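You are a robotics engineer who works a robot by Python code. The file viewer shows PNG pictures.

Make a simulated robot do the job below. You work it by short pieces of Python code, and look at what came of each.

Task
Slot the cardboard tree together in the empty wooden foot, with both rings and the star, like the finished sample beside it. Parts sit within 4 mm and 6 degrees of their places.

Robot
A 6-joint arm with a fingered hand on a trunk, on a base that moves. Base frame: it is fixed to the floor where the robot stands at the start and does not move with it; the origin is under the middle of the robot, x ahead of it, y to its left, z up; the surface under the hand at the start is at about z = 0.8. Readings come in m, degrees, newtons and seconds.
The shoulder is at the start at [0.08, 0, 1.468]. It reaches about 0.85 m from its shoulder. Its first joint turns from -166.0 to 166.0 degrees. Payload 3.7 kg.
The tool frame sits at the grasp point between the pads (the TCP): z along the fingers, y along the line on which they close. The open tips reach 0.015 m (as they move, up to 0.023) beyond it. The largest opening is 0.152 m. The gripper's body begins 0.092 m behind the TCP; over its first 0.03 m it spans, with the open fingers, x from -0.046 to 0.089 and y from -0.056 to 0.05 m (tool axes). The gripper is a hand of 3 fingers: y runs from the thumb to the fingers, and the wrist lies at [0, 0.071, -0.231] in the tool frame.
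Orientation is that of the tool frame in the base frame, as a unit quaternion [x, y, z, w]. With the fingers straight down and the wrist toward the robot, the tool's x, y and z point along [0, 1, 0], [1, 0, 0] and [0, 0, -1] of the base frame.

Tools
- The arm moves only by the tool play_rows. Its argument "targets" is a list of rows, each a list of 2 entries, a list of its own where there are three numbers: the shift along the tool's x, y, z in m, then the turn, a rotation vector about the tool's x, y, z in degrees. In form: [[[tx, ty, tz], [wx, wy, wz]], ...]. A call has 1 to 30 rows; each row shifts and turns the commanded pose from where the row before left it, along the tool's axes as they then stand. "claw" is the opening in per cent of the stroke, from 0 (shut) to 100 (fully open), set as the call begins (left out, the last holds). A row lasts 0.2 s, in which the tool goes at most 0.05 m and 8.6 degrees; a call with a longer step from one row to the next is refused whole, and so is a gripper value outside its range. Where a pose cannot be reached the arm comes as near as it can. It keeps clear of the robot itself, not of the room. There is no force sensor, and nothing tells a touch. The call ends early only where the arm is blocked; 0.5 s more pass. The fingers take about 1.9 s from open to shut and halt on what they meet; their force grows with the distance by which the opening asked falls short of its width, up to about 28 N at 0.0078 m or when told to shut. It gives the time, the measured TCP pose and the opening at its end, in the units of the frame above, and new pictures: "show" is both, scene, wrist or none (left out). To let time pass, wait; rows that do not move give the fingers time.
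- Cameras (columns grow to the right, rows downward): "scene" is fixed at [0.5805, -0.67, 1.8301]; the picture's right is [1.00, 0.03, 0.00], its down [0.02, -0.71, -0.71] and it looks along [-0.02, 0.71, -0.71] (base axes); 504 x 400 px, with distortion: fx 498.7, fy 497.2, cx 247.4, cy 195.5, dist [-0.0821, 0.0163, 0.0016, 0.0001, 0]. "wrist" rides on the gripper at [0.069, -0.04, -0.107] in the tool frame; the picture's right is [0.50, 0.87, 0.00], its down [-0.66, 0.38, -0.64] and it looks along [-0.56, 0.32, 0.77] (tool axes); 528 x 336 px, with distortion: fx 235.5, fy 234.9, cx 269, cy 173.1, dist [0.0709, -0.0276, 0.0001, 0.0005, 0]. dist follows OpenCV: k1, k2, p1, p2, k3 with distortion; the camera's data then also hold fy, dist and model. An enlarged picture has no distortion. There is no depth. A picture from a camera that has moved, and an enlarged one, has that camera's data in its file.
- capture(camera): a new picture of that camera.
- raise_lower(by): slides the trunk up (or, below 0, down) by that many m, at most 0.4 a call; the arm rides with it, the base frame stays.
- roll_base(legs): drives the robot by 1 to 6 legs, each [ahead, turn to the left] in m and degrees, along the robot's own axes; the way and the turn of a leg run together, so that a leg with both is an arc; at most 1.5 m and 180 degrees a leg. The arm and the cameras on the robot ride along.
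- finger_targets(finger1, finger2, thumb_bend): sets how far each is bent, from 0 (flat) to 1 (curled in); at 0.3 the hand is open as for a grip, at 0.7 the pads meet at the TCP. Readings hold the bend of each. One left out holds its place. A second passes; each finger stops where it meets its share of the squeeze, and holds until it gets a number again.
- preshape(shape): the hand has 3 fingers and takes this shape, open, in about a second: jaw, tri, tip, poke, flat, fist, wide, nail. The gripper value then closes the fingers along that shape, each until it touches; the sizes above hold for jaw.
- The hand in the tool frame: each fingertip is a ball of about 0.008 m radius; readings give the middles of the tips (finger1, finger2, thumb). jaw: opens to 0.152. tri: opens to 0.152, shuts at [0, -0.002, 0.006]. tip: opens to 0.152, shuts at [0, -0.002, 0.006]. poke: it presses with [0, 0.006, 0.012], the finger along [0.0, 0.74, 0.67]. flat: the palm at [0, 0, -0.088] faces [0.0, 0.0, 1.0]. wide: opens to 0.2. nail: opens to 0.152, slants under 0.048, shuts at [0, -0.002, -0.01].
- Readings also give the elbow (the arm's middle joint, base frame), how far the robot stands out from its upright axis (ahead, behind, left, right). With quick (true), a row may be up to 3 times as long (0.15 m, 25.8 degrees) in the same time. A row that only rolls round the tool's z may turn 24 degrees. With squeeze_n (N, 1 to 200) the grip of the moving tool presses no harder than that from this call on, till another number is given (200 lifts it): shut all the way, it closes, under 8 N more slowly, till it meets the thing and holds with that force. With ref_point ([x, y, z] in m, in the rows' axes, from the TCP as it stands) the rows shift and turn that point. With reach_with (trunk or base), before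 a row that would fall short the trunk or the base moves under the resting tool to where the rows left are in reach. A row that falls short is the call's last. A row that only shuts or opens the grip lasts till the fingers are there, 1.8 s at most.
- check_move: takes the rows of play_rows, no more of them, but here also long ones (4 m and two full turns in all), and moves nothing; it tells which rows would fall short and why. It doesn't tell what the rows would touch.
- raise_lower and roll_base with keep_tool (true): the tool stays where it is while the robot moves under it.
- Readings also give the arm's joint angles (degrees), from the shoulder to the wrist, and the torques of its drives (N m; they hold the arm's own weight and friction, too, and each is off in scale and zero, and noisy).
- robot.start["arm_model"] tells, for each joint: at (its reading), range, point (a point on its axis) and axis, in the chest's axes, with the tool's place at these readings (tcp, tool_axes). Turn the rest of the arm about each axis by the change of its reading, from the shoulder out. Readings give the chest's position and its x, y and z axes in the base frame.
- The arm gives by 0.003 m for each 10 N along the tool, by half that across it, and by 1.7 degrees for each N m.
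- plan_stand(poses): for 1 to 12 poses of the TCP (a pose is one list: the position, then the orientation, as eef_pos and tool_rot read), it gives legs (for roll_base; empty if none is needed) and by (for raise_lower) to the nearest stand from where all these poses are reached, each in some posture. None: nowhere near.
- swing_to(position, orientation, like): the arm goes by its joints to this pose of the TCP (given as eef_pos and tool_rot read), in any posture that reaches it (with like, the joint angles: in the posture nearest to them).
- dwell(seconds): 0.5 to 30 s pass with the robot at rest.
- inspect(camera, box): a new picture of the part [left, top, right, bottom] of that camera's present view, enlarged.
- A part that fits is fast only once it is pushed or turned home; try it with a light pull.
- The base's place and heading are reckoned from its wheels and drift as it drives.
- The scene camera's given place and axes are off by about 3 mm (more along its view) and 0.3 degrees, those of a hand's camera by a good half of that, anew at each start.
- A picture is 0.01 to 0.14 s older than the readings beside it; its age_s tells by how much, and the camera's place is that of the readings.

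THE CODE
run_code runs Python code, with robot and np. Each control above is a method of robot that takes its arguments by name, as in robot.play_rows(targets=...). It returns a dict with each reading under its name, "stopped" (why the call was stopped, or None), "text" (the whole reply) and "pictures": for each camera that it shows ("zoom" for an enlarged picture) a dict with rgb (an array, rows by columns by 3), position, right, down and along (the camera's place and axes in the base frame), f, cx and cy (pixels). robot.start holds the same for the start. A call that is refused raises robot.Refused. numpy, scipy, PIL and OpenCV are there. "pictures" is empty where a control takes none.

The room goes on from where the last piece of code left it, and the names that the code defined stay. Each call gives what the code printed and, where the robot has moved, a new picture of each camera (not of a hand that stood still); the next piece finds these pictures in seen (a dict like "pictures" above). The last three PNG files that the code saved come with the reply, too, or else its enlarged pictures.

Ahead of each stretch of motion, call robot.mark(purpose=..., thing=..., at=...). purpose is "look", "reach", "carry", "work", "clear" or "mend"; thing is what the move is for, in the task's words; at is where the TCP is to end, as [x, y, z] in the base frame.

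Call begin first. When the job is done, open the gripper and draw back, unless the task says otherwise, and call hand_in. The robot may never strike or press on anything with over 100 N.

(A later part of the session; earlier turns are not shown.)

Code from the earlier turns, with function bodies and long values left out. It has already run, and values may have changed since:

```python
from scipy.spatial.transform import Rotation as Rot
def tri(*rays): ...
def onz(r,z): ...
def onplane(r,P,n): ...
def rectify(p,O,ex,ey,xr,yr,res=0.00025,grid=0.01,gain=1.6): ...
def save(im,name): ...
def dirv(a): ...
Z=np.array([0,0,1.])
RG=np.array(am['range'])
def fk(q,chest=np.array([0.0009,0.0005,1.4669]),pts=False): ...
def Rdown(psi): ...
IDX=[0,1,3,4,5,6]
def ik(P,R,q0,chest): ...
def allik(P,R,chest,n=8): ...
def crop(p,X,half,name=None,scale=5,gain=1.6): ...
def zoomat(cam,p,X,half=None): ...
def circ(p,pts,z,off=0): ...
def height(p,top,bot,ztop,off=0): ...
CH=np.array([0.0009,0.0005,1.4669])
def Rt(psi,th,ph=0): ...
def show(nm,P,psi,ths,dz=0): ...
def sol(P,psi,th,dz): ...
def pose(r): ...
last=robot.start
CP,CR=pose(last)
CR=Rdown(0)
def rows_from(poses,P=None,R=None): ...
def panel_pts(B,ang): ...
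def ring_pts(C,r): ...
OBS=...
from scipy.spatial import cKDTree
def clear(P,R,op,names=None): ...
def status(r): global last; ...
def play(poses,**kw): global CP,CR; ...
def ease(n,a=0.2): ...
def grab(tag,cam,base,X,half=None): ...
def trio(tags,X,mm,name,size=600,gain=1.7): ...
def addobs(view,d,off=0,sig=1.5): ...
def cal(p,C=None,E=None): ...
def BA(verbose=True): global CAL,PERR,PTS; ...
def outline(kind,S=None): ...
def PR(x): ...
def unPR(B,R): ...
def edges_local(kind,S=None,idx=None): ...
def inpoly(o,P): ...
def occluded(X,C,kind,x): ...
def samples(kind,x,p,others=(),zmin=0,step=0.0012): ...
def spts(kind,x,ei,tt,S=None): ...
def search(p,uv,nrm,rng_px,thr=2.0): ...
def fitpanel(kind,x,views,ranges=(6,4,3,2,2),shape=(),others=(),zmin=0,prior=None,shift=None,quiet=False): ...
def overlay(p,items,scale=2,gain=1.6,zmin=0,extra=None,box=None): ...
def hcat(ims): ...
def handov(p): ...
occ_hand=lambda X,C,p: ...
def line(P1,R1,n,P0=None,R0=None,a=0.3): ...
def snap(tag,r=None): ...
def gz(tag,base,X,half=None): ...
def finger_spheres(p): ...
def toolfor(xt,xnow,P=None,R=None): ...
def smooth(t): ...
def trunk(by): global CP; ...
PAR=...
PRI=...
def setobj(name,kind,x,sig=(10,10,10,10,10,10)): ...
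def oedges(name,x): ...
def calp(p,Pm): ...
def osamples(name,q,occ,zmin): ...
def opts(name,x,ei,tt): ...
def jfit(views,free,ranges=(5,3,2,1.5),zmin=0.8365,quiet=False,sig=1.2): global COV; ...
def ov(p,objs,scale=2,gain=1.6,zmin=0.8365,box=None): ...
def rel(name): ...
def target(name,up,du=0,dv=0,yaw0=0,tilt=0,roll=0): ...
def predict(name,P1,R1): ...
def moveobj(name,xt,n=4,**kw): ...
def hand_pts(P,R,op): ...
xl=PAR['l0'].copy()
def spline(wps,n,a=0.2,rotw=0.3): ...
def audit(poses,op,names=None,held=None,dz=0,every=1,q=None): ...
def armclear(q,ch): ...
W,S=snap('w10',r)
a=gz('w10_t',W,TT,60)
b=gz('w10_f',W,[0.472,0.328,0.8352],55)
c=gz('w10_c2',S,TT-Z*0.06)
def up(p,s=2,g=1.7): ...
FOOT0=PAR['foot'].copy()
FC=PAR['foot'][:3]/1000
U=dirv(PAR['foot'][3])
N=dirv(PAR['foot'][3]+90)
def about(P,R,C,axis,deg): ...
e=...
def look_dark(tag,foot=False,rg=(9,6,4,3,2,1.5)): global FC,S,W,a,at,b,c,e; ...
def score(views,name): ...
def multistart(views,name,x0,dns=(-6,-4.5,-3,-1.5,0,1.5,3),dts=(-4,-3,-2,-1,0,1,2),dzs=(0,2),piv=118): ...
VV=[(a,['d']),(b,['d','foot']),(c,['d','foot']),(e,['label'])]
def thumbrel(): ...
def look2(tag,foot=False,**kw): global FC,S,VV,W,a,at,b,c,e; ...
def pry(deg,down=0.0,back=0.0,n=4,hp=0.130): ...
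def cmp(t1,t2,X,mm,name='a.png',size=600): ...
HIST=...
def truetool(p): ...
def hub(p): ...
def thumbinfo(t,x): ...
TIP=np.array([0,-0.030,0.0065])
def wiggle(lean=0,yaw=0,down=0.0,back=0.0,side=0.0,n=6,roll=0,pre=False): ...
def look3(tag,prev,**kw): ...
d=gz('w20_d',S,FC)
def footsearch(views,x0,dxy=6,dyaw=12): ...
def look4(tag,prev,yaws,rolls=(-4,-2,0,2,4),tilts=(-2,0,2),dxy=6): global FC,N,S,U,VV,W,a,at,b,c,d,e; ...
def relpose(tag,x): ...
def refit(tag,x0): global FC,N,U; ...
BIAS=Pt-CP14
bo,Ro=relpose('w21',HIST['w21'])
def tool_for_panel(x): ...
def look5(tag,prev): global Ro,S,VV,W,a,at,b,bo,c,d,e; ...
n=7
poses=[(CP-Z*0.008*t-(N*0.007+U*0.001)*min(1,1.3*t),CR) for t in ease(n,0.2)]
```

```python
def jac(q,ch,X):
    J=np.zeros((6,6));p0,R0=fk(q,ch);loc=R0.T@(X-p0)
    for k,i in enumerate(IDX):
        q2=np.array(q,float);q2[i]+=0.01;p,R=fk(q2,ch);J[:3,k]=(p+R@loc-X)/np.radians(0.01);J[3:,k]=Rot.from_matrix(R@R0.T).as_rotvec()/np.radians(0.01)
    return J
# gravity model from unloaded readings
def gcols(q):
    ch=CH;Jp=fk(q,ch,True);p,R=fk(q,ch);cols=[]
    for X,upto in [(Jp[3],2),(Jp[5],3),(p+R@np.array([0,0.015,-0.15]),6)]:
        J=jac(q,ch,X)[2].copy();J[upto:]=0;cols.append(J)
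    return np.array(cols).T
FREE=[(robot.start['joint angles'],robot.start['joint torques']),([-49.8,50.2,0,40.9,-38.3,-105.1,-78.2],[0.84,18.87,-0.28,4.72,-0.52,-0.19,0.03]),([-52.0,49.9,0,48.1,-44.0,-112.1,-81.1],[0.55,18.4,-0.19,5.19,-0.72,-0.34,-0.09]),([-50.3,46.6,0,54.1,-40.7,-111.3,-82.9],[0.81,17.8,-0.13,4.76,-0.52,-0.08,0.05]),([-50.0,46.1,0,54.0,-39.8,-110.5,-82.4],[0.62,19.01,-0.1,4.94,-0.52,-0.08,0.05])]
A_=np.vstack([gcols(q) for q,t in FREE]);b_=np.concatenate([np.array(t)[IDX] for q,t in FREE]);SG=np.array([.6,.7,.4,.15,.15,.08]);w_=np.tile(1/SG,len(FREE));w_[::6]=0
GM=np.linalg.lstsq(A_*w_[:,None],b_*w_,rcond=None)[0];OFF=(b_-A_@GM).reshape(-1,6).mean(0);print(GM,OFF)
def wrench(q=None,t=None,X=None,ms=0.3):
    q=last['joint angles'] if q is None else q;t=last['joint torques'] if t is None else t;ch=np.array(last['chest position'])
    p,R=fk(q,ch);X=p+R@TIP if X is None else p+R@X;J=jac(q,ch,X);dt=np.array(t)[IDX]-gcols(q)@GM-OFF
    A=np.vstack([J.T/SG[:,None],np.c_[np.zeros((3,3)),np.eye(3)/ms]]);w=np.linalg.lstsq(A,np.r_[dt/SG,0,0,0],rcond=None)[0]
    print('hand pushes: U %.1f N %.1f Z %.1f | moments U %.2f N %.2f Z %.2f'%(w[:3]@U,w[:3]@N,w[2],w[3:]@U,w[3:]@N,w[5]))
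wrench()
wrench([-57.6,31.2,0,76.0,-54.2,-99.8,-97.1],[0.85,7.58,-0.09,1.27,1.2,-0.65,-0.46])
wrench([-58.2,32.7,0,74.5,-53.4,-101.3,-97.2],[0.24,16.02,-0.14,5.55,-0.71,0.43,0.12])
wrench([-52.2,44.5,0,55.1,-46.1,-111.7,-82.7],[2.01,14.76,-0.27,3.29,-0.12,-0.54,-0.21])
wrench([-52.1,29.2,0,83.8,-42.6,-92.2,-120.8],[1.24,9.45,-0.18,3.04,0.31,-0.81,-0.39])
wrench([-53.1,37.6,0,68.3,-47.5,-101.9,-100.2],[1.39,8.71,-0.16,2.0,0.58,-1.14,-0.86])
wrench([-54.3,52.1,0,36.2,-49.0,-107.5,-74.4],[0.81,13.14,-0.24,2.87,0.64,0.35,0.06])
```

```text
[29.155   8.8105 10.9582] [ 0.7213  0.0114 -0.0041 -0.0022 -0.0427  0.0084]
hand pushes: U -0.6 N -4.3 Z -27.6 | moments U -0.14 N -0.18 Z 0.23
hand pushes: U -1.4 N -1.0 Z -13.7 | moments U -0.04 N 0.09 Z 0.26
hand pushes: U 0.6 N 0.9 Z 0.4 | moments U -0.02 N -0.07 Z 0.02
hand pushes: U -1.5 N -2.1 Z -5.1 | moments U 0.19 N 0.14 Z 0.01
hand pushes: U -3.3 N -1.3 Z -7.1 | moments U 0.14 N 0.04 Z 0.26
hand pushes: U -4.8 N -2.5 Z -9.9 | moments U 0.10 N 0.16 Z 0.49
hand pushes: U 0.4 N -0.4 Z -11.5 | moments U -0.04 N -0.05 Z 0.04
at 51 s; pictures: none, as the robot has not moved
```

```python
def spin(deg,lean=0,down=0.0,back=0.0,side=0.0,n=8):
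    C=CP+CR@TIP;ax=pose(last)[1]@np.array([0,-0.0112,-0.0248]);ax/=np.linalg.norm(ax);poses=[]
    for t in ease(n,0.2):
        P,R=about(CP,CR,C,ax,deg*t);P,R=about(P,R,C,U,lean*t);s=min(1,5*t)
        poses.append((P+(-Z*down-N*back+U*side)*s,R))
    q,e=ik(*poses[-1],last['joint angles'],np.array(last['chest position']));print(np.round(q),e);assert e<3e-4
    return play(poses)
def look6(tag,prev):
    global bo,Ro
    look5(tag,prev);wrench()
r=spin(-25,lean=4,side=-0.001,back=0.001)
look6('w25','w24')
```

```text
[ -53.   46.    0.   47.  -44. -109.  -76.] 2.6925581315957156e-10
stopped None t 53.0 pos [0.4497 0.3414 0.938 ] err mm [ 1.8  2.3 16. ] rot err [-1.01 -1.34  0.36] w 0.039 q [-53.2, 46.5, 0.0, 49.1, -46.6, -110.9, -77.8] chest [-0.003, -0.0012, 1.374]
start score 0.7673770571595022
[(0, 'd', 332, 0.45), (1, 'd', 226, 0.39), (1, 'foot', 195, 0.35), (2, 'd', 612, 0.26), (2, 'foot', 151, 0.41), (3, 'label', 154, 0.1), (4, 'foot', 154, 0.28), (4, 'd', 576, 0.27)]
d [461.42 324.13 821.93  29.97   3.39  -0.2 ] +- [0.06 0.1  0.13 0.05 0.05 0.05]
foot [461.45 323.77 835.18  29.84  14.41   1.59  45.03] +- [0.05 0.08 0.01 0.24 0.01 0.01 0.01]
w25 [-0.26  0.32  0.9  -0.1  -0.01  0.1 ] +- [0.21 0.2  0.15 0.05 0.04 0.04]
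d along31 0.15 along121 0.33 up -13.25 | yaw 0.13 tilt 3.39 roll -0.20
w25 hub tool [ -0.  -39.6 -17.9] 2009 hub panel [ -1.8  -8.6 138.3] tip(est) panel [ -1.6   1.1 117.6] tip(read) [ -1.2  -0.6 113. ] tool z in panel [  0.3 -11.1]
foot moved [  1.5209 -22.5331   0.003   -1.0087] torques [3.42, 3.36, -0.14, -0.98, 1.64, 0.4, 0.29] [-0.0004, -0.0268, 0.0054]
hand pushes: U 0.3 N -5.1 Z -28.5 | moments U 0.03 N -0.18 Z -0.17
at 53 s; pictures: scene, wrist, a.png
```

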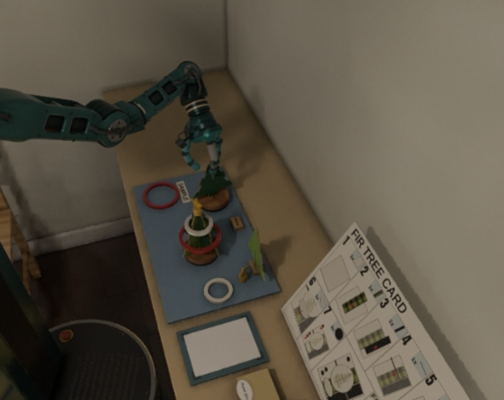

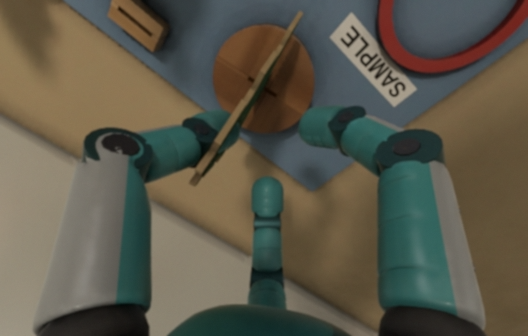

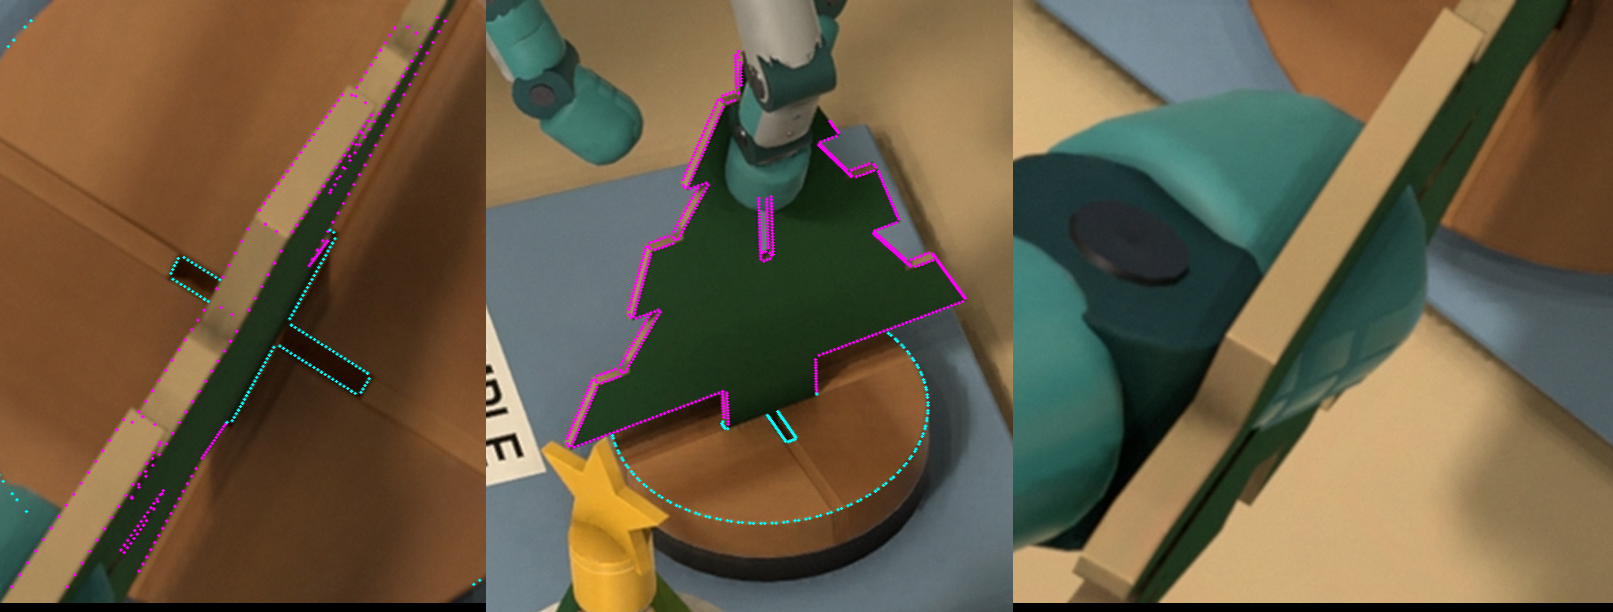

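```python
r=spin(42,side=0.002,back=0.002,down=0.0015,n=11)
look6('w26','w25')
```

```text
[ -53.   20.    0.   92.  -45.  -85. -109.] 1.5589621402053558e-10
stopped None t 55.7 pos [0.4365 0.3204 0.9343] err mm [-0.2 -1.6 16.1] rot err [-1.62 -0.67 -1.07] w 0.0404 q [-54.2, 20.9, 0.0, 92.8, -47.0, -88.3, -110.5] chest [-0.0045, -0.0019, 1.3736]
start score 0.24142488433795686
[(0, 'd', 145, 0.64), (1, 'd', 36, 0.48), (1, 'foot', 28, 0.41), (2, 'd', 156, 0.51), (2, 'foot', 44, 0.57), (3, 'label', 23, 0.13), (4, 'foot', 44, 0.46), (4, 'd', 143, 0.49)]
d [467.48 321.32 819.97  68.36  -1.01  -9.45] +- [0.14 0.46 0.43 0.13 0.08 0.13]
foot [465.41 318.76 835.18  70.09  14.41   1.59  45.03] +- [0.18 0.24 0.01 0.76 0.01 0.01 0.01]
w26 [-0.13  0.45 -0.03 -0.05  0.01 -0.  ] +- [0.25 0.34 0.38 0.09 0.07 0.1 ]
d along31 3.11 along121 -1.07 up -15.22 | yaw -1.74 tilt -1.01 roll -9.45
w26 hub tool [ -0.  -40.1 -18. ] 1979 hub panel [  6.9  -9.6 138.6] tip(est) panel [  6.7   0.3 117.9] tip(read) [  6.8   0.1 114.4] tool z in panel [  0.1 -10.6]
foot moved [  5.4875 -27.5371   0.003   39.2487] torques [2.1, 1.68, -0.18, -1.15, 1.86, 0.25, 0.66] [-0.0001, -0.0261, 0.004]
hand pushes: U 5.8 N -6.9 Z -27.3 | moments U -0.20 N -0.59 Z -0.08
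at 56 s; pictures: scene, wrist, a.png
```

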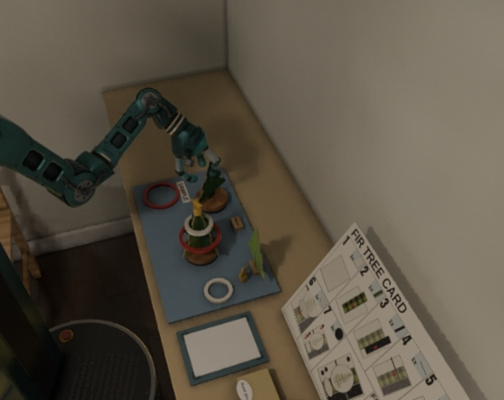

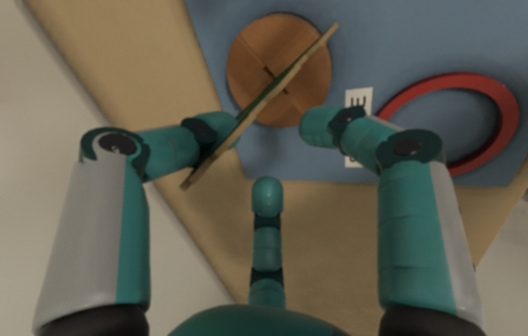

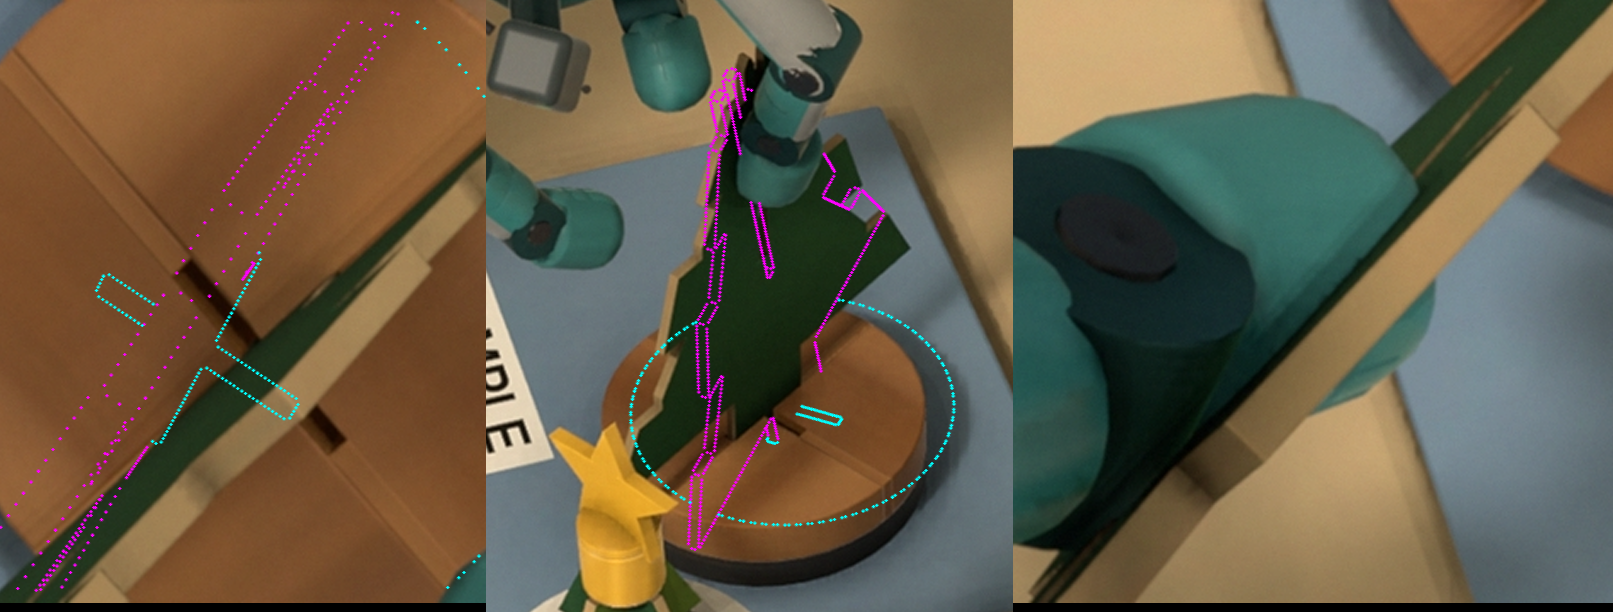

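```python
def globalfit(tag,yaws,h=113.0):
    global bo,Ro
    PAR[tag]=np.zeros(6);jfit([(e,['label'])],[],quiet=True,ranges=(8,4,2))
    P,R=truetool(at);T=P+R@np.array(last['fingertips'][2]);res=[]
    for yw in yaws:
        for tl in (-1.5,0,1.5,3,4.5):
            for rl in (-4,-2,0,2,4,6):
                y=np.array([0,0,0,yw,tl,rl],float);_,Rp=PR(y);y[:3]=(T-Rp@[-0.001,-0.0008,h/1000])*1000;PAR['d']=y;res.append((score([VV[0],VV[2]],'d'),y))
    res.sort(key=lambda t:-t[0]);print(res[:2]);refit(tag,res[0][1]);bo,Ro=relpose(tag,HIST[tag]);wrench()
globalfit('w26',range(44,64,2))
```

```text
[(np.float64(0.6188117611854025), array([456.256 , 320.1941, 821.0935,  54.    ,   4.5   ,  -2.    ])), (np.float64(0.6170281986372209), array([458.9195, 318.5445, 820.8793,  52.    ,   3.    ,  -2.    ]))]
[(0, 'd', 347, 0.45), (1, 'd', 266, 0.32), (1, 'foot', 159, 0.35), (2, 'd', 519, 0.19), (2, 'foot', 187, 0.23), (3, 'label', 26, 0.19), (4, 'foot', 186, 0.27), (4, 'd', 458, 0.21)]
d [457.31 318.1  822.08  53.48   3.54  -1.38] +- [0.05 0.16 0.17 0.05 0.05 0.07]
foot [457.4  317.52 835.18  53.23  14.41   1.6   45.03] +- [0.05 0.07 0.01 0.3  0.01 0.01 0.01]
w26 [-0.38  0.31 -0.62  0.07 -0.04  0.15] +- [0.17 0.22 0.17 0.06 0.05 0.06]
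d along31 0.41 along121 0.42 up -13.11 | yaw 0.25 tilt 3.54 roll -1.38
w26 hub tool [ -0.  -40.1 -18. ] 1979 hub panel [ -2.   -9.5 137.1] tip(est) panel [ -1.8  -0.8 115.9] tip(read) [ -1.2  -1.1 112.4] tool z in panel [ 10.6 -12.3]
foot moved [ -2.5311 -28.7861   0.0031  22.3842] torques [2.1, 1.68, -0.18, -1.15, 1.86, 0.25, 0.66] [-0.0001, -0.0261, 0.004]
hand pushes: U 7.5 N -4.9 Z -27.3 | moments U -0.02 N -0.62 Z -0.08
at 56 s; pictures: a.png
```

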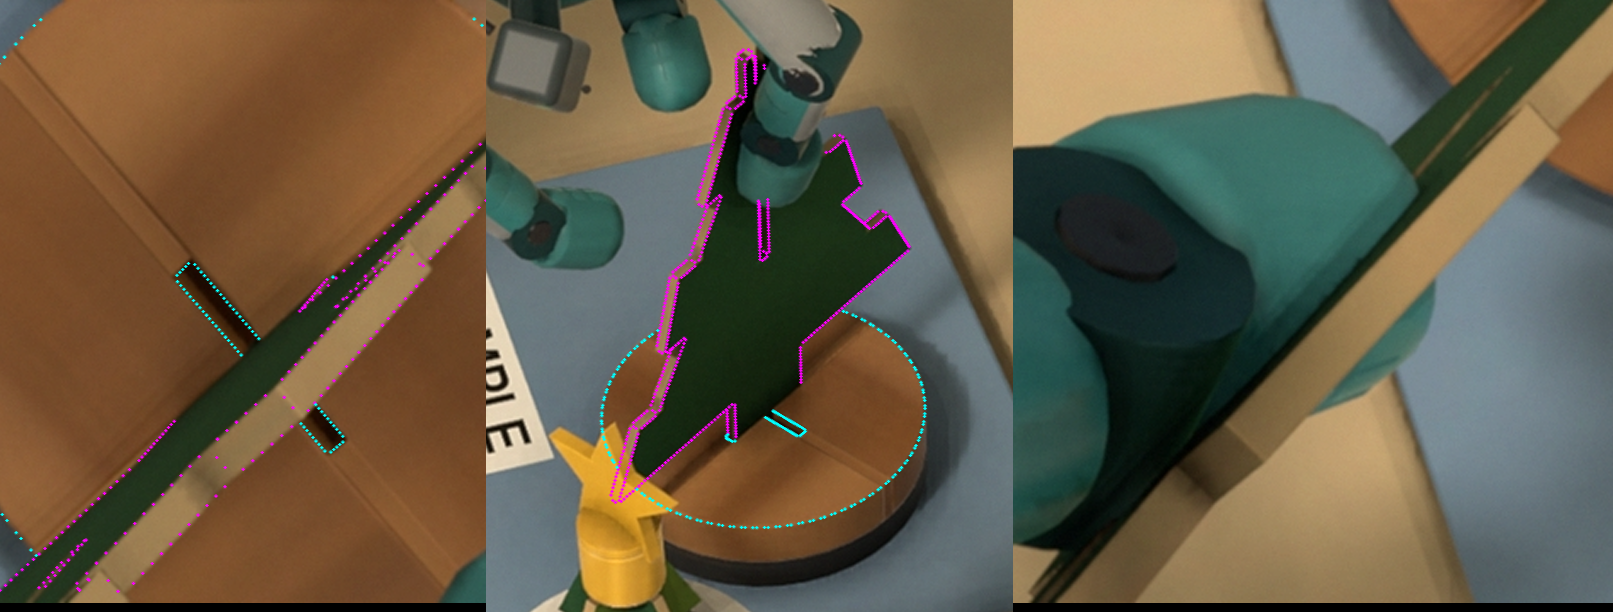

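```python
def spin(deg,lean=0,roll=0,down=0.0,back=0.0,side=0.0,n=8,inc=None):
    tip=np.array(last['fingertips'][2])*[0,1,1];C=CP+CR@tip
    inc=np.radians(inc);ax=-N*np.sin(inc)+Z*np.cos(inc);poses=[]
    for t in ease(n,0.2):
        s=min(1,4*t);P,R=about(CP,CR,C,N,roll*s);P,R=about(P,R,C,ax,deg*t);P,R=about(P,R,C,U,lean*t)
        poses.append((P+(-Z*down-N*back+U*side)*s,R))
    q,e=ik(*poses[-1],last['joint angles'],np.array(last['chest position']));print(np.round(q),e);assert e<3e-4
    return play(poses)
def look7(tag,yaws,h=112):
    global a,b,c,d,e,W,S,at,VV
    W,S=snap(tag);P,R=pose(last);TT=P+R@np.array(last['fingertips'][2]);F=np.r_[TT[:2],0.8352]
    a=gz(tag+'_a',W,F+Z*0.085,130);b=gz(tag+'_b',W,F,70);c=gz(tag+'_c',S,F+Z*0.05);e=gz(tag+'_l',W,[0.371,0.36,0.8115],60);at=gz(tag+'_t',W,TT,60);d=gz(tag+'_d',S,F)
    VV=[(a,['d']),(b,['d','foot']),(c,['d','foot']),(e,['label'])]
    for p,_ in VV: search(p,np.zeros((1,2)),np.array([[1.,0]]),1)
    globalfit(tag,yaws,h)
r=spin(-38,lean=-3,roll=2.5,side=-0.001,down=0.001,inc=21,n=10)
look7('w27',range(30,58,2))
```

```text
[ -55.   51.    0.   33.  -49. -105.  -76.] 1.4455036216632247e-08
stopped None t 58.0 pos [0.4472 0.3343 0.9175] err mm [1.2 0.5 1.4] rot err [ 0.1   0.12 -0.12] w 0.0414 q [-54.7, 49.1, 0.0, 37.5, -49.6, -106.5, -77.6] chest [0.0008, 0.0, 1.3739]
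Traceback (most recent call last):
  File "code63", line 16, in look7
    globalfit(tag,yaws,h)
    ~~~~~~~~~^^^^^^^^^^^^
  File "code62", line 4, in globalfit
    PAR[tag]=np.zeros(6);jfit([(e,['label'])],[],quiet=True,ranges=(8,4,2))
                         ~~~~^^^^^^^^^^^^^^^^^^^^^^^^^^^^^^^^^^^^^^^^^^^^^^
  File "code24", line 62, in jfit
    s=least_squares(f,np.concatenate([PAR[k] for k in free]),max_nfev=10,diff_step=None,x_scale=1.0)
  File "code24", line 60, in f
    return np.concatenate([r]+[(Pm[k]-PRI[k][0])/PRI[k][1] for k in free])
                                      ~~~^^^
KeyError: 'w27'
at 58 s; pictures: scene, wrist, 269_zoom.png, 270_zoom.png, 271_zoom.png
```

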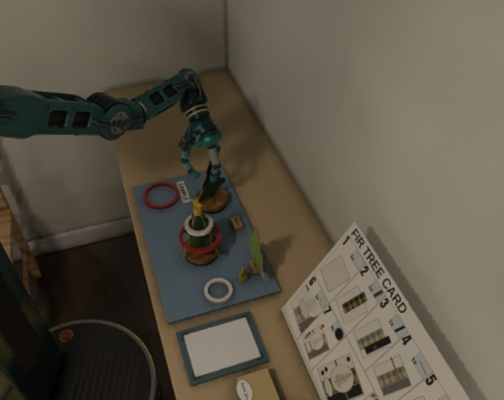

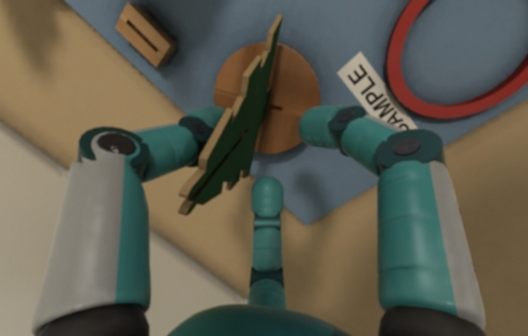

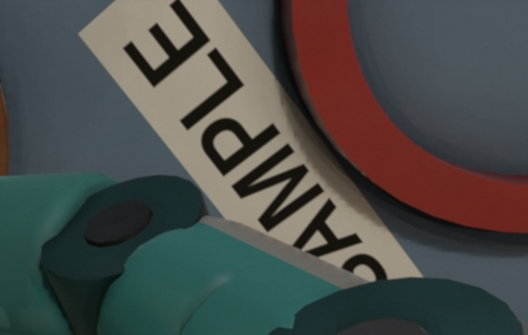

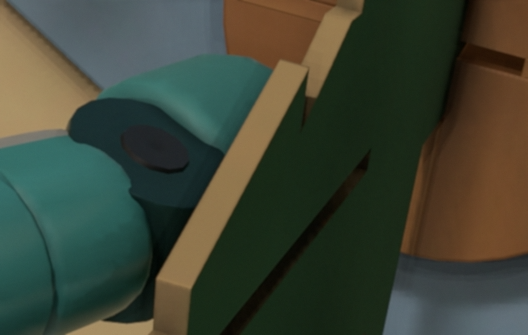

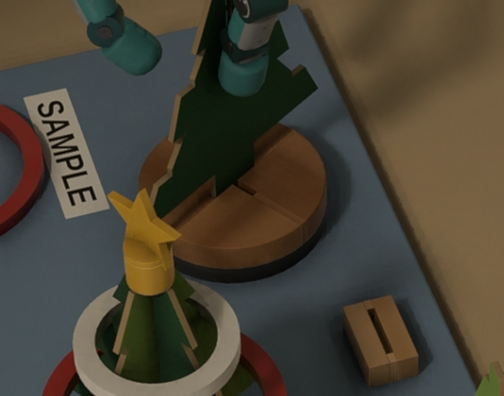

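```python
PRI['w27']=(np.zeros(6),np.array([.5,.5,.5,.12,.12,.12]));PAR['w27']=np.zeros(6)
jfit([(e,['label'])],[],quiet=True,ranges=(8,4,2))
def standfit(tag,yaws,views,f=None):
    f=PAR['foot'].copy() if f is None else f;res=[]
    for yw in yaws:
        for tl in (-3,-2,-1,0,1,2,3):
            for dx in (-2,0,2):
                for dy in (-2,0,2):
                    PAR['d']=np.array([f[0]+dx,f[1]+dy,821.4,yw,tl,0.]);res.append((score(views,'d'),PAR['d'].copy()))
    res.sort(key=lambda t:-t[0]);print(res[:2]);return res[0][1]
x0=standfit('w27',range(47,57,2),[VV[0],VV[2]]);refit('w27',x0);wrench()
```

```text
[(np.float64(0.6122245185676275), array([459.3952, 317.5152, 821.4   ,  53.    ,   1.    ,   0.    ])), (np.float64(0.5637845730678224), array([457.3952, 317.5152, 821.4   ,  53.    ,   2.    ,   0.    ]))]
[(0, 'd', 531, 0.44), (1, 'd', 214, 0.31), (1, 'foot', 144, 0.41), (2, 'd', 503, 0.23), (2, 'foot', 189, 0.22), (3, 'label', 96, 0.09), (4, 'foot', 189, 0.31), (4, 'd', 407, 0.23)]
d [457.87 317.93 821.98  52.78   1.69  -0.01] +- [0.05 0.09 0.1  0.04 0.05 0.06]
foot [457.74 317.74 835.18  52.86  14.41   1.6   45.03] +- [0.04 0.06 0.01 0.27 0.01 0.01 0.01]
w27 [-0.24 -0.36 -0.25 -0.06  0.11 -0.1 ] +- [0.18 0.21 0.16 0.06 0.04 0.05]
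d along31 0.23 along121 0.01 up -13.20 | yaw -0.08 tilt 1.69 roll -0.01
w27 hub tool [ -0.  -40.9 -17.9] 2137 hub panel [ -3.8 -13.7 120.5] tip(est) panel [-2.4 -5.2 99.3] tip(read) [-3.4 -9.  94.1] tool z in panel [ -8.  -12.3]
foot moved [ -2.1901 -28.5647   0.0026  22.0173] torques [1.05, 17.91, -0.19, 4.82, -0.65, -0.26, 0.0] [-0.0006, -0.0299, 0.0066]
hand pushes: U -0.2 N -0.5 Z -0.8 | moments U 0.05 N -0.02 Z -0.00
at 58 s; pictures: a.png
```

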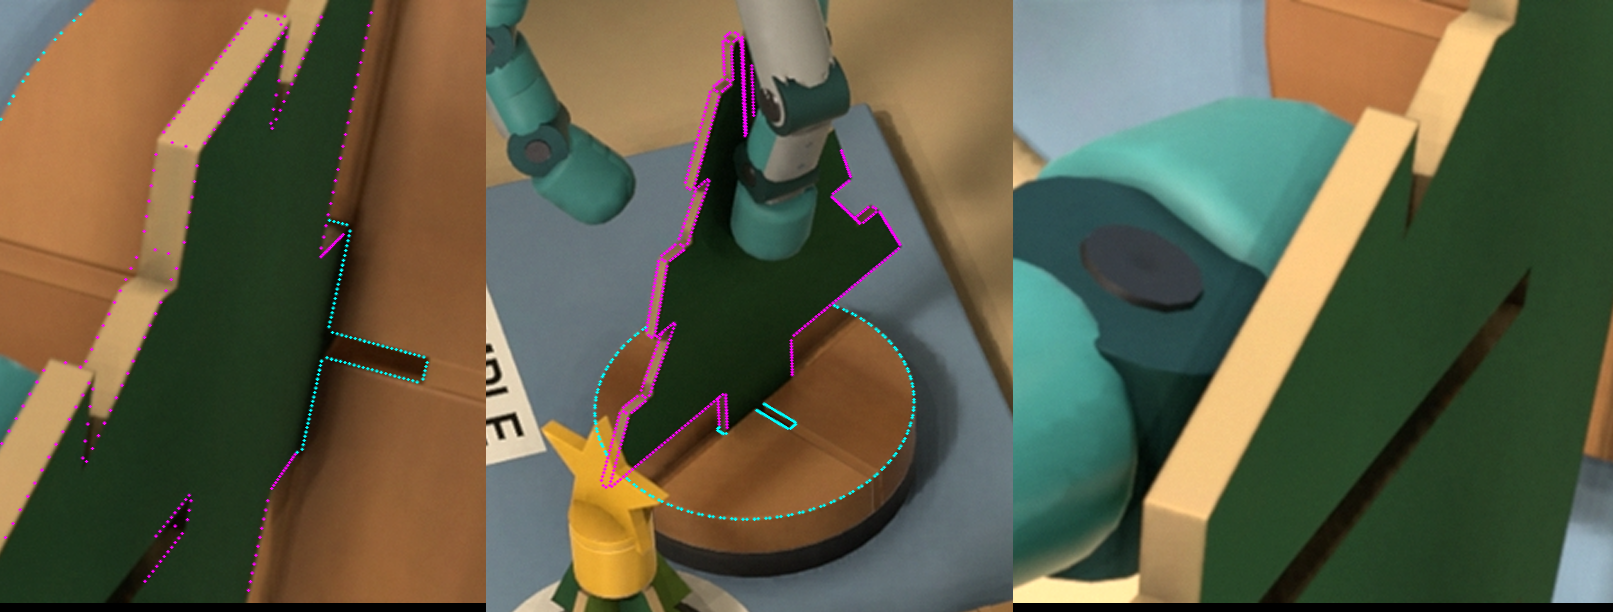

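```python
def sol2(P,psi,th,dz,q0=[-60,40,0,50,-50,-70,-150]):
    RG[6]=[-260,172];q,e=ik(np.array(P,float),Rt(psi,th),q0,CH+[0,0,dz]);RG[6]=[-172,172]
    return np.round(q[IDX]).astype(int).tolist() if e<1e-4 else None
for yaw in (52.9,45,38,31):
  for th in (40,50,55):
    Pf=np.array([0.4577,0.3177,0])+0.04*dirv(yaw+90)
    print(yaw,th,'top',sol2(Pf+Z*1.028,yaw+180,th,0.01),'bottom',sol2(Pf+Z*0.87,yaw+180,th,-0.148))
for th in (40,50,55):
    Pl=xl[:3]*[1,1,0]/1000+0.04*dirv(110.3)
    print('pick',th,[sol2(Pl+Z*0.86,200.3,th,dz) for dz in (-0.05,-0.09,-0.13)])
```

```text
52.9 40 top [-64, 21, 84, -41, -68, -182] bottom [-64, 21, 84, -41, -68, -182]
52.9 50 top [-68, 22, 76, -53, -67, -177] bottom [-68, 22, 76, -53, -67, -177]
52.9 55 top [-69, 23, 72, -59, -66, -174] bottom [-69, 23, 72, -59, -66, -174]
45 40 top [-64, 26, 76, -45, -72, -173] bottom [-64, 26, 76, -45, -72, -173]
45 50 top [-68, 28, 66, -57, -71, -168] bottom [-68, 28, 66, -57, -71, -168]
45 55 top [-69, 29, 60, -62, -70, -165] bottom [-69, 29, 60, -62, -70, -165]
38 40 top [-64, 31, 67, -49, -74, -165] bottom [-64, 31, 67, -49, -74, -165]
38 50 top [-67, 34, 55, -59, -74, -160] bottom [-67, 34, 55, -59, -74, -160]
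38 55 top [-68, 37, 47, -65, -73, -157] bottom [-68, 37, 47, -65, -73, -157]
31 40 top [-64, 36, 57, -52, -76, -158] bottom [-64, 36, 57, -52, -76, -158]
31 50 top [-66, 42, 40, -62, -75, -150] bottom [-66, 42, 40, -62, -75, -150]
31 55 top [-67, 50, 20, -68, -73, -141] bottom [-67, 50, 20, -68, -73, -141]
pick 40 [[-33, 29, 46, -55, -49, -155], [-33, 26, 60, -48, -56, -166], [-33, 26, 70, -44, -63, -174]]
pick 50 [None, [-36, 30, 47, -63, -56, -156], [-36, 28, 61, -57, -62, -167]]
pick 55 [None, [-38, 34, 37, -71, -57, -149], [-38, 29, 54, -64, -62, -163]]
at 58 s; pictures: none, as the robot has not moved
```

```python
OBS['dark']=panel_pts(PAR['d'][:3]/1000,PAR['d'][3])
OBS['foot']=np.vstack([ring_pts(FC,r) for r in (0.01,0.02,0.03,0.038,0.045)])
OBS['red']=ring_pts([0.3085,0.3395,0.819],0.048)
def thumbpose(u,n,h,psi,th,ph=0):
    R=Rt(psi,th,ph);T=np.r_[FC[:2],0.8214]+U*u+N*n+Z*h;return T-R@TIP-BIAS,R
wps=[(CP,CR),thumbpose(-0.024,-0.016,0.074,128,-3,-4),thumbpose(-0.047,-0.015,0.045,133,-12,0)]
poses=spline(wps,8,0.3)
pd=dirv(PAR['foot'][3]+90-10)
poses+=line(wps[-1][0]+pd*0.032,wps[-1][1],7,*wps[-1],a=0.25)
audit(poses,0.042,['sample','dark','foot','red'])
```

```text
0 [0.446 0.333 0.916] {'sample': 115, 'dark': 0, 'foot': 61, 'red': 99, 'wall': 208, 'mat': 82}  [ -54   47   42  -49 -107  -79] 
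1 [0.445 0.329 0.915] {'sample': 100, 'dark': 1, 'foot': 62, 'red': 98, 'wall': 211, 'mat': 83}  [ -52   43   53  -46 -108  -83] 
2 [0.442 0.322 0.912] {'sample': 78, 'dark': 3, 'foot': 61, 'red': 95, 'wall': 217, 'mat': 82}  [ -50   37   65  -42 -108  -87] 
3 [0.438 0.315 0.907] {'sample': 62, 'dark': 4, 'foot': 55, 'red': 90, 'wall': 225, 'mat': 76}  [ -49   33   73  -39 -107  -89] 
4 [0.433 0.307 0.9  ] {'sample': 51, 'dark': 4, 'foot': 47, 'red': 82, 'wall': 235, 'mat': 68}  [ -48   29   78  -37 -106  -90] 
5 [0.425 0.299 0.887] {'sample': 47, 'dark': 4, 'foot': 35, 'red': 69, 'wall': 249, 'mat': 54}  [ -49   23   84  -39 -102  -89] 
6 [0.42  0.293 0.877] {'sample': 51, 'dark': 3, 'foot': 25, 'red': 59, 'wall': 261, 'mat': 42}  [-50  20  87 -41 -99 -88] 
7 [0.418 0.291 0.873] {'sample': 50, 'dark': 3, 'foot': 23, 'red': 56, 'wall': 265, 'mat': 38}  [-51  18  88 -42 -98 -87] 
8 [0.417 0.293 0.873] {'sample': 51, 'dark': 1, 'foot': 22, 'red': 55, 'wall': 265, 'mat': 38}  [-51  18  88 -42 -98 -87] 
9 [0.413 0.296 0.873] {'sample': 54, 'dark': -4, 'foot': 22, 'red': 51, 'wall': 267, 'mat': 38}  [-52  18  87 -42 -98 -86] 
10 [0.409 0.301 0.873] {'sample': 58, 'dark': -9, 'foot': 22, 'red': 47, 'wall': 270, 'mat': 38}  [-53  19  87 -42 -99 -85] 
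11 [0.405 0.305 0.873] {'sample': 61, 'dark': -8, 'foot': 22, 'red': 44, 'wall': 272, 'mat': 38}  [-53  19  87 -42 -99 -85] 
12 [0.401 0.31  0.873] {'sample': 66, 'dark': -4, 'foot': 22, 'red': 40, 'wall': 274, 'mat': 38}  [ -54   19   87  -42 -100  -84] 
13 [0.397 0.314 0.873] {'sample': 69, 'dark': 1, 'foot': 22, 'red': 38, 'wall': 276, 'mat': 38}  [ -55   19   86  -42 -100  -83] 
14 [0.396 0.315 0.873] {'sample': 71, 'dark': 1, 'foot': 22, 'red': 37, 'wall': 277, 'mat': 38}  [ -55   19   86  -42 -100  -83] 
max step 0.017406162004197027 6.393946607287489
at 58 s; pictures: none, as the robot has not moved
```

```python
poses=spline(wps,8,0.3)+line(wps[-1][0]+pd*0.028,wps[-1][1],7,*wps[-1],a=0.25)
robot.mark(purpose='mend',thing='wooden foot, turned back to its first heading',at=poses[-1][0].round(4).tolist())
r=play(poses,show='both')
def lookstand(tag,yaws,dxy=12,usew=True):
    global a,b,c,d,W,S,FC,U,N,VV
    W,S=snap(tag);c=gz(tag+'_c',S,FC+Z*0.05);d=gz(tag+'_d',S,FC)
    footsearch([(d,['foot'])],PAR['foot'],dxy,0);f=PAR['foot'].copy();FC=f[:3]/1000
    a=gz(tag+'_a',W,FC+Z*0.05,150);b=gz(tag+'_b',W,FC,80)
    VV=[(a,['d']),(b,['d','foot']),(c,['d','foot']),(d,['d','foot'])]
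    for p,_ in VV: search(p,np.zeros((1,2)),np.array([[1.,0]]),1)
    res=[]
    for yw in yaws:
        for tl in (-3,-1.5,0,1.5,3):
            PAR['d']=np.array([f[0],f[1],821.8,yw,tl,0.]);res.append((score([VV[2]],'d'),PAR['d'].copy()))
    res.sort(key=lambda t:-t[0]);print(res[0]);setobj('d','dark',res[0][1],(2,2,0.5,5,5,2));PAR['foot'][3]=res[0][1][3];PRI['foot']=(PAR['foot'].copy(),np.array([5,5,0.01,5,0.01,0.01,0.01]))
    jfit(VV[2:],['d','foot'],ranges=(6,4,3,2),quiet=True);rel('d')
    if usew:
        setobj('d','dark',PAR['d']);jfit(VV,['d','foot'],ranges=(10,7,5,3,2,1.5));rel('d')
    FC=PAR['foot'][:3]/1000;U=dirv(PAR['foot'][3]);N=dirv(PAR['foot'][3]+90);print('foot moved',PAR['foot'][:4]-FOOT0[:4])
    save(hcat(([ov(a,['d','foot'],1.8)] if usew else [])+[ov(c,['d','foot'],1.7,box=(80,20,420,380))]),'a.png')
lookstand('w28',np.arange(28,50,1.5),dxy=15)
```

```text
stopped None t 61.2 pos [0.4    0.312  0.8739] err mm [1.3 0.1 1. ] rot err [-0.08  0.13 -0.08] w 0.0427 q [-54.4, 19.0, 0.0, 86.6, -42.3, -100.1, -83.9] chest [0.0007, -0.0003, 1.3725]
(np.float64(0.5093962720655052), np.float64(0.0), 0, array([451.7362, 322.2366, 835.1813,  52.8617,  14.4118,   1.5997,
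        45.0331]))
(np.float64(0.5968424879095787), array([451.7362, 322.2366, 821.8   ,  37.    ,  -1.5   ,   0.    ]))
d along31 0.47 along121 -0.31 up -13.12 | yaw -0.98 tilt -2.90 roll 0.59
[(0, 'd', 378, 0.27), (1, 'd', 132, 0.21), (1, 'foot', 113, 0.34), (2, 'd', 593, 0.25), (2, 'foot', 185, 0.27), (3, 'd', 417, 0.29), (3, 'foot', 185, 0.28)]
d [452.41 323.36 821.85  41.75  -2.96   0.68] +- [0.06 0.13 0.13 0.07 0.07 0.06]
foot [451.95 323.1  835.18  42.61  14.41   1.6   45.03] +- [0.06 0.07 0.01 0.47 0.01 0.01 0.01]
w28 [ 0.01 -0.14 -0.58 -0.02 -0.24  0.09] +- [0.2  0.24 0.2  0.07 0.06 0.08]
d along31 0.52 along121 -0.12 up -13.33 | yaw -0.86 tilt -2.96 roll 0.68
foot moved [ -7.9798 -23.2051   0.0025  11.7652]
at 61 s; pictures: scene, wrist, a.png
```

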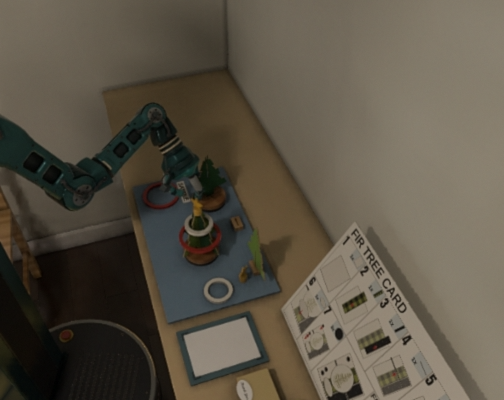

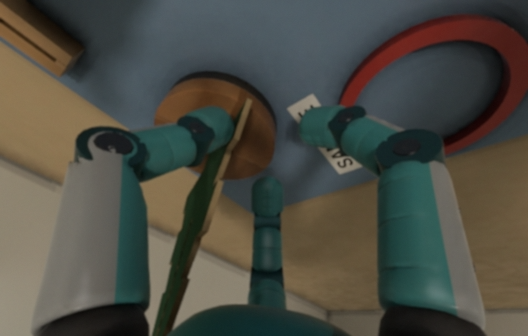

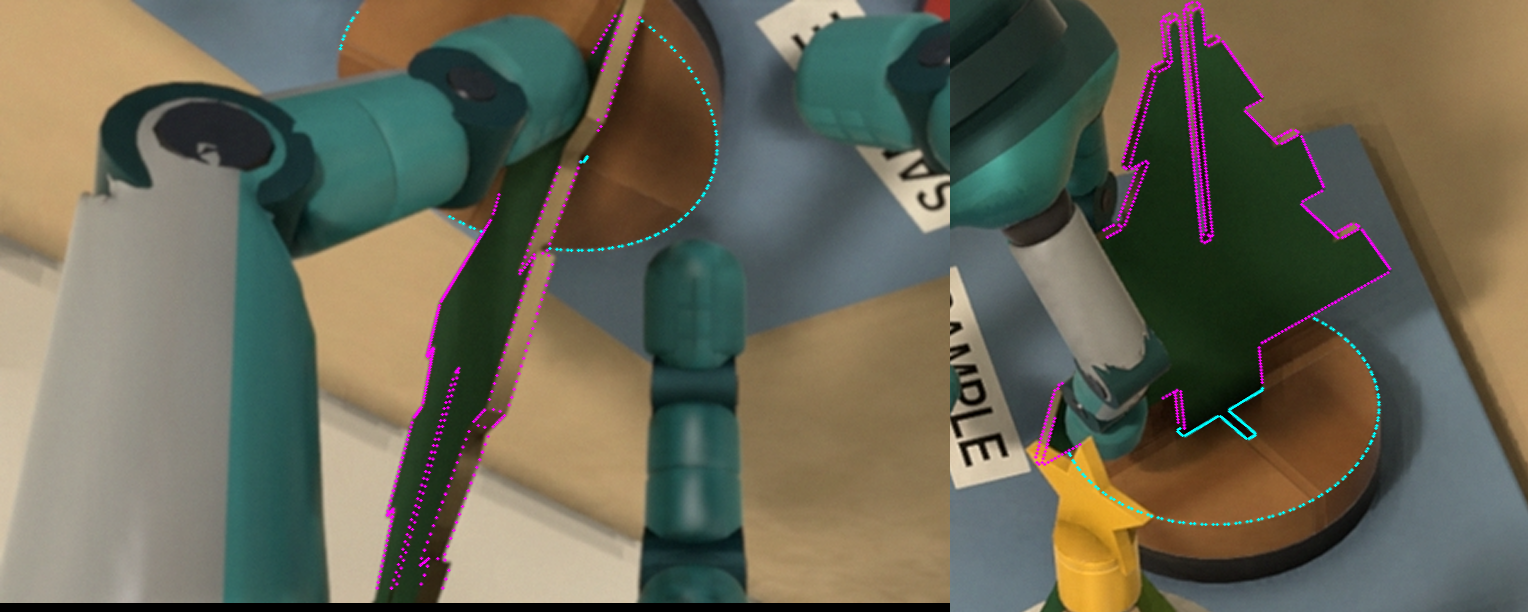

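```python
P1=CP+dirv(127)*0.018
OBS['dark']=panel_pts([0.447,0.330,0.8218],31)
h,rad=hand_pts(P1,CR,0.042);dd=cKDTree(OBS['dark']).query(h)[0]-rad;print(np.round(dd[:72].reshape(3,24).min(1)*1000),np.round(dd[72:]*1000),clear(P1,CR,0.042,['red','sample']))
r=play(line(P1,CR,5,a=0.25))
PAR['foot'][:2]+=[-5,6.5];FC=PAR['foot'][:3]/1000
lookstand('w29',np.arange(26,38,1.0),dxy=6)
```

```text
[32. 37. -9.] [ 41.  74.  41.  37.  99.  76. 131.] {'sample': 82, 'red': 34, 'wall': 281, 'mat': 38}
stopped None t 62.6 pos [0.3888 0.3239 0.8719] err mm [ 0.9 -2.4 -1. ] rot err [-0.15 -0.02 -0.09] w 0.0416 q [-56.8, 20.1, 0.0, 84.8, -42.5, -101.1, -81.7] chest [0.0006, -0.0003, 1.3725]
(np.float64(0.5049664469649107), np.float64(0.0), 0, array([445.4466, 329.5963, 835.1812,  42.6096,  14.4114,   1.5993,
        45.0326]))
(np.float64(0.4738954037395042), array([445.4466, 329.5963, 821.8   ,  29.    ,  -1.5   ,   0.    ]))
d along31 0.41 along121 -0.82 up -12.84 | yaw -0.48 tilt -3.06 roll 0.50
[(0, 'd', 338, 0.27), (1, 'd', 121, 0.24), (1, 'foot', 87, 0.28), (2, 'd', 654, 0.27), (2, 'foot', 190, 0.22), (3, 'd', 510, 0.23), (3, 'foot', 191, 0.26)]
d [446.29 330.42 821.89  29.17  -3.05   0.54] +- [0.06 0.12 0.12 0.08 0.07 0.05]
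foot [445.68 330.35 835.18  29.63  14.41   1.6   45.03] +- [0.06 0.07 0.01 0.47 0.01 0.01 0.01]
w29 [-0.63 -0.6   0.19  0.04 -0.2   0.1 ] +- [0.21 0.2  0.18 0.07 0.07 0.07]
d along31 0.56 along121 -0.24 up -13.29 | yaw -0.46 tilt -3.05 roll 0.54
foot moved [-14.2435 -15.9489   0.0027  -1.2117]
at 63 s; pictures: scene, wrist, a.png
```

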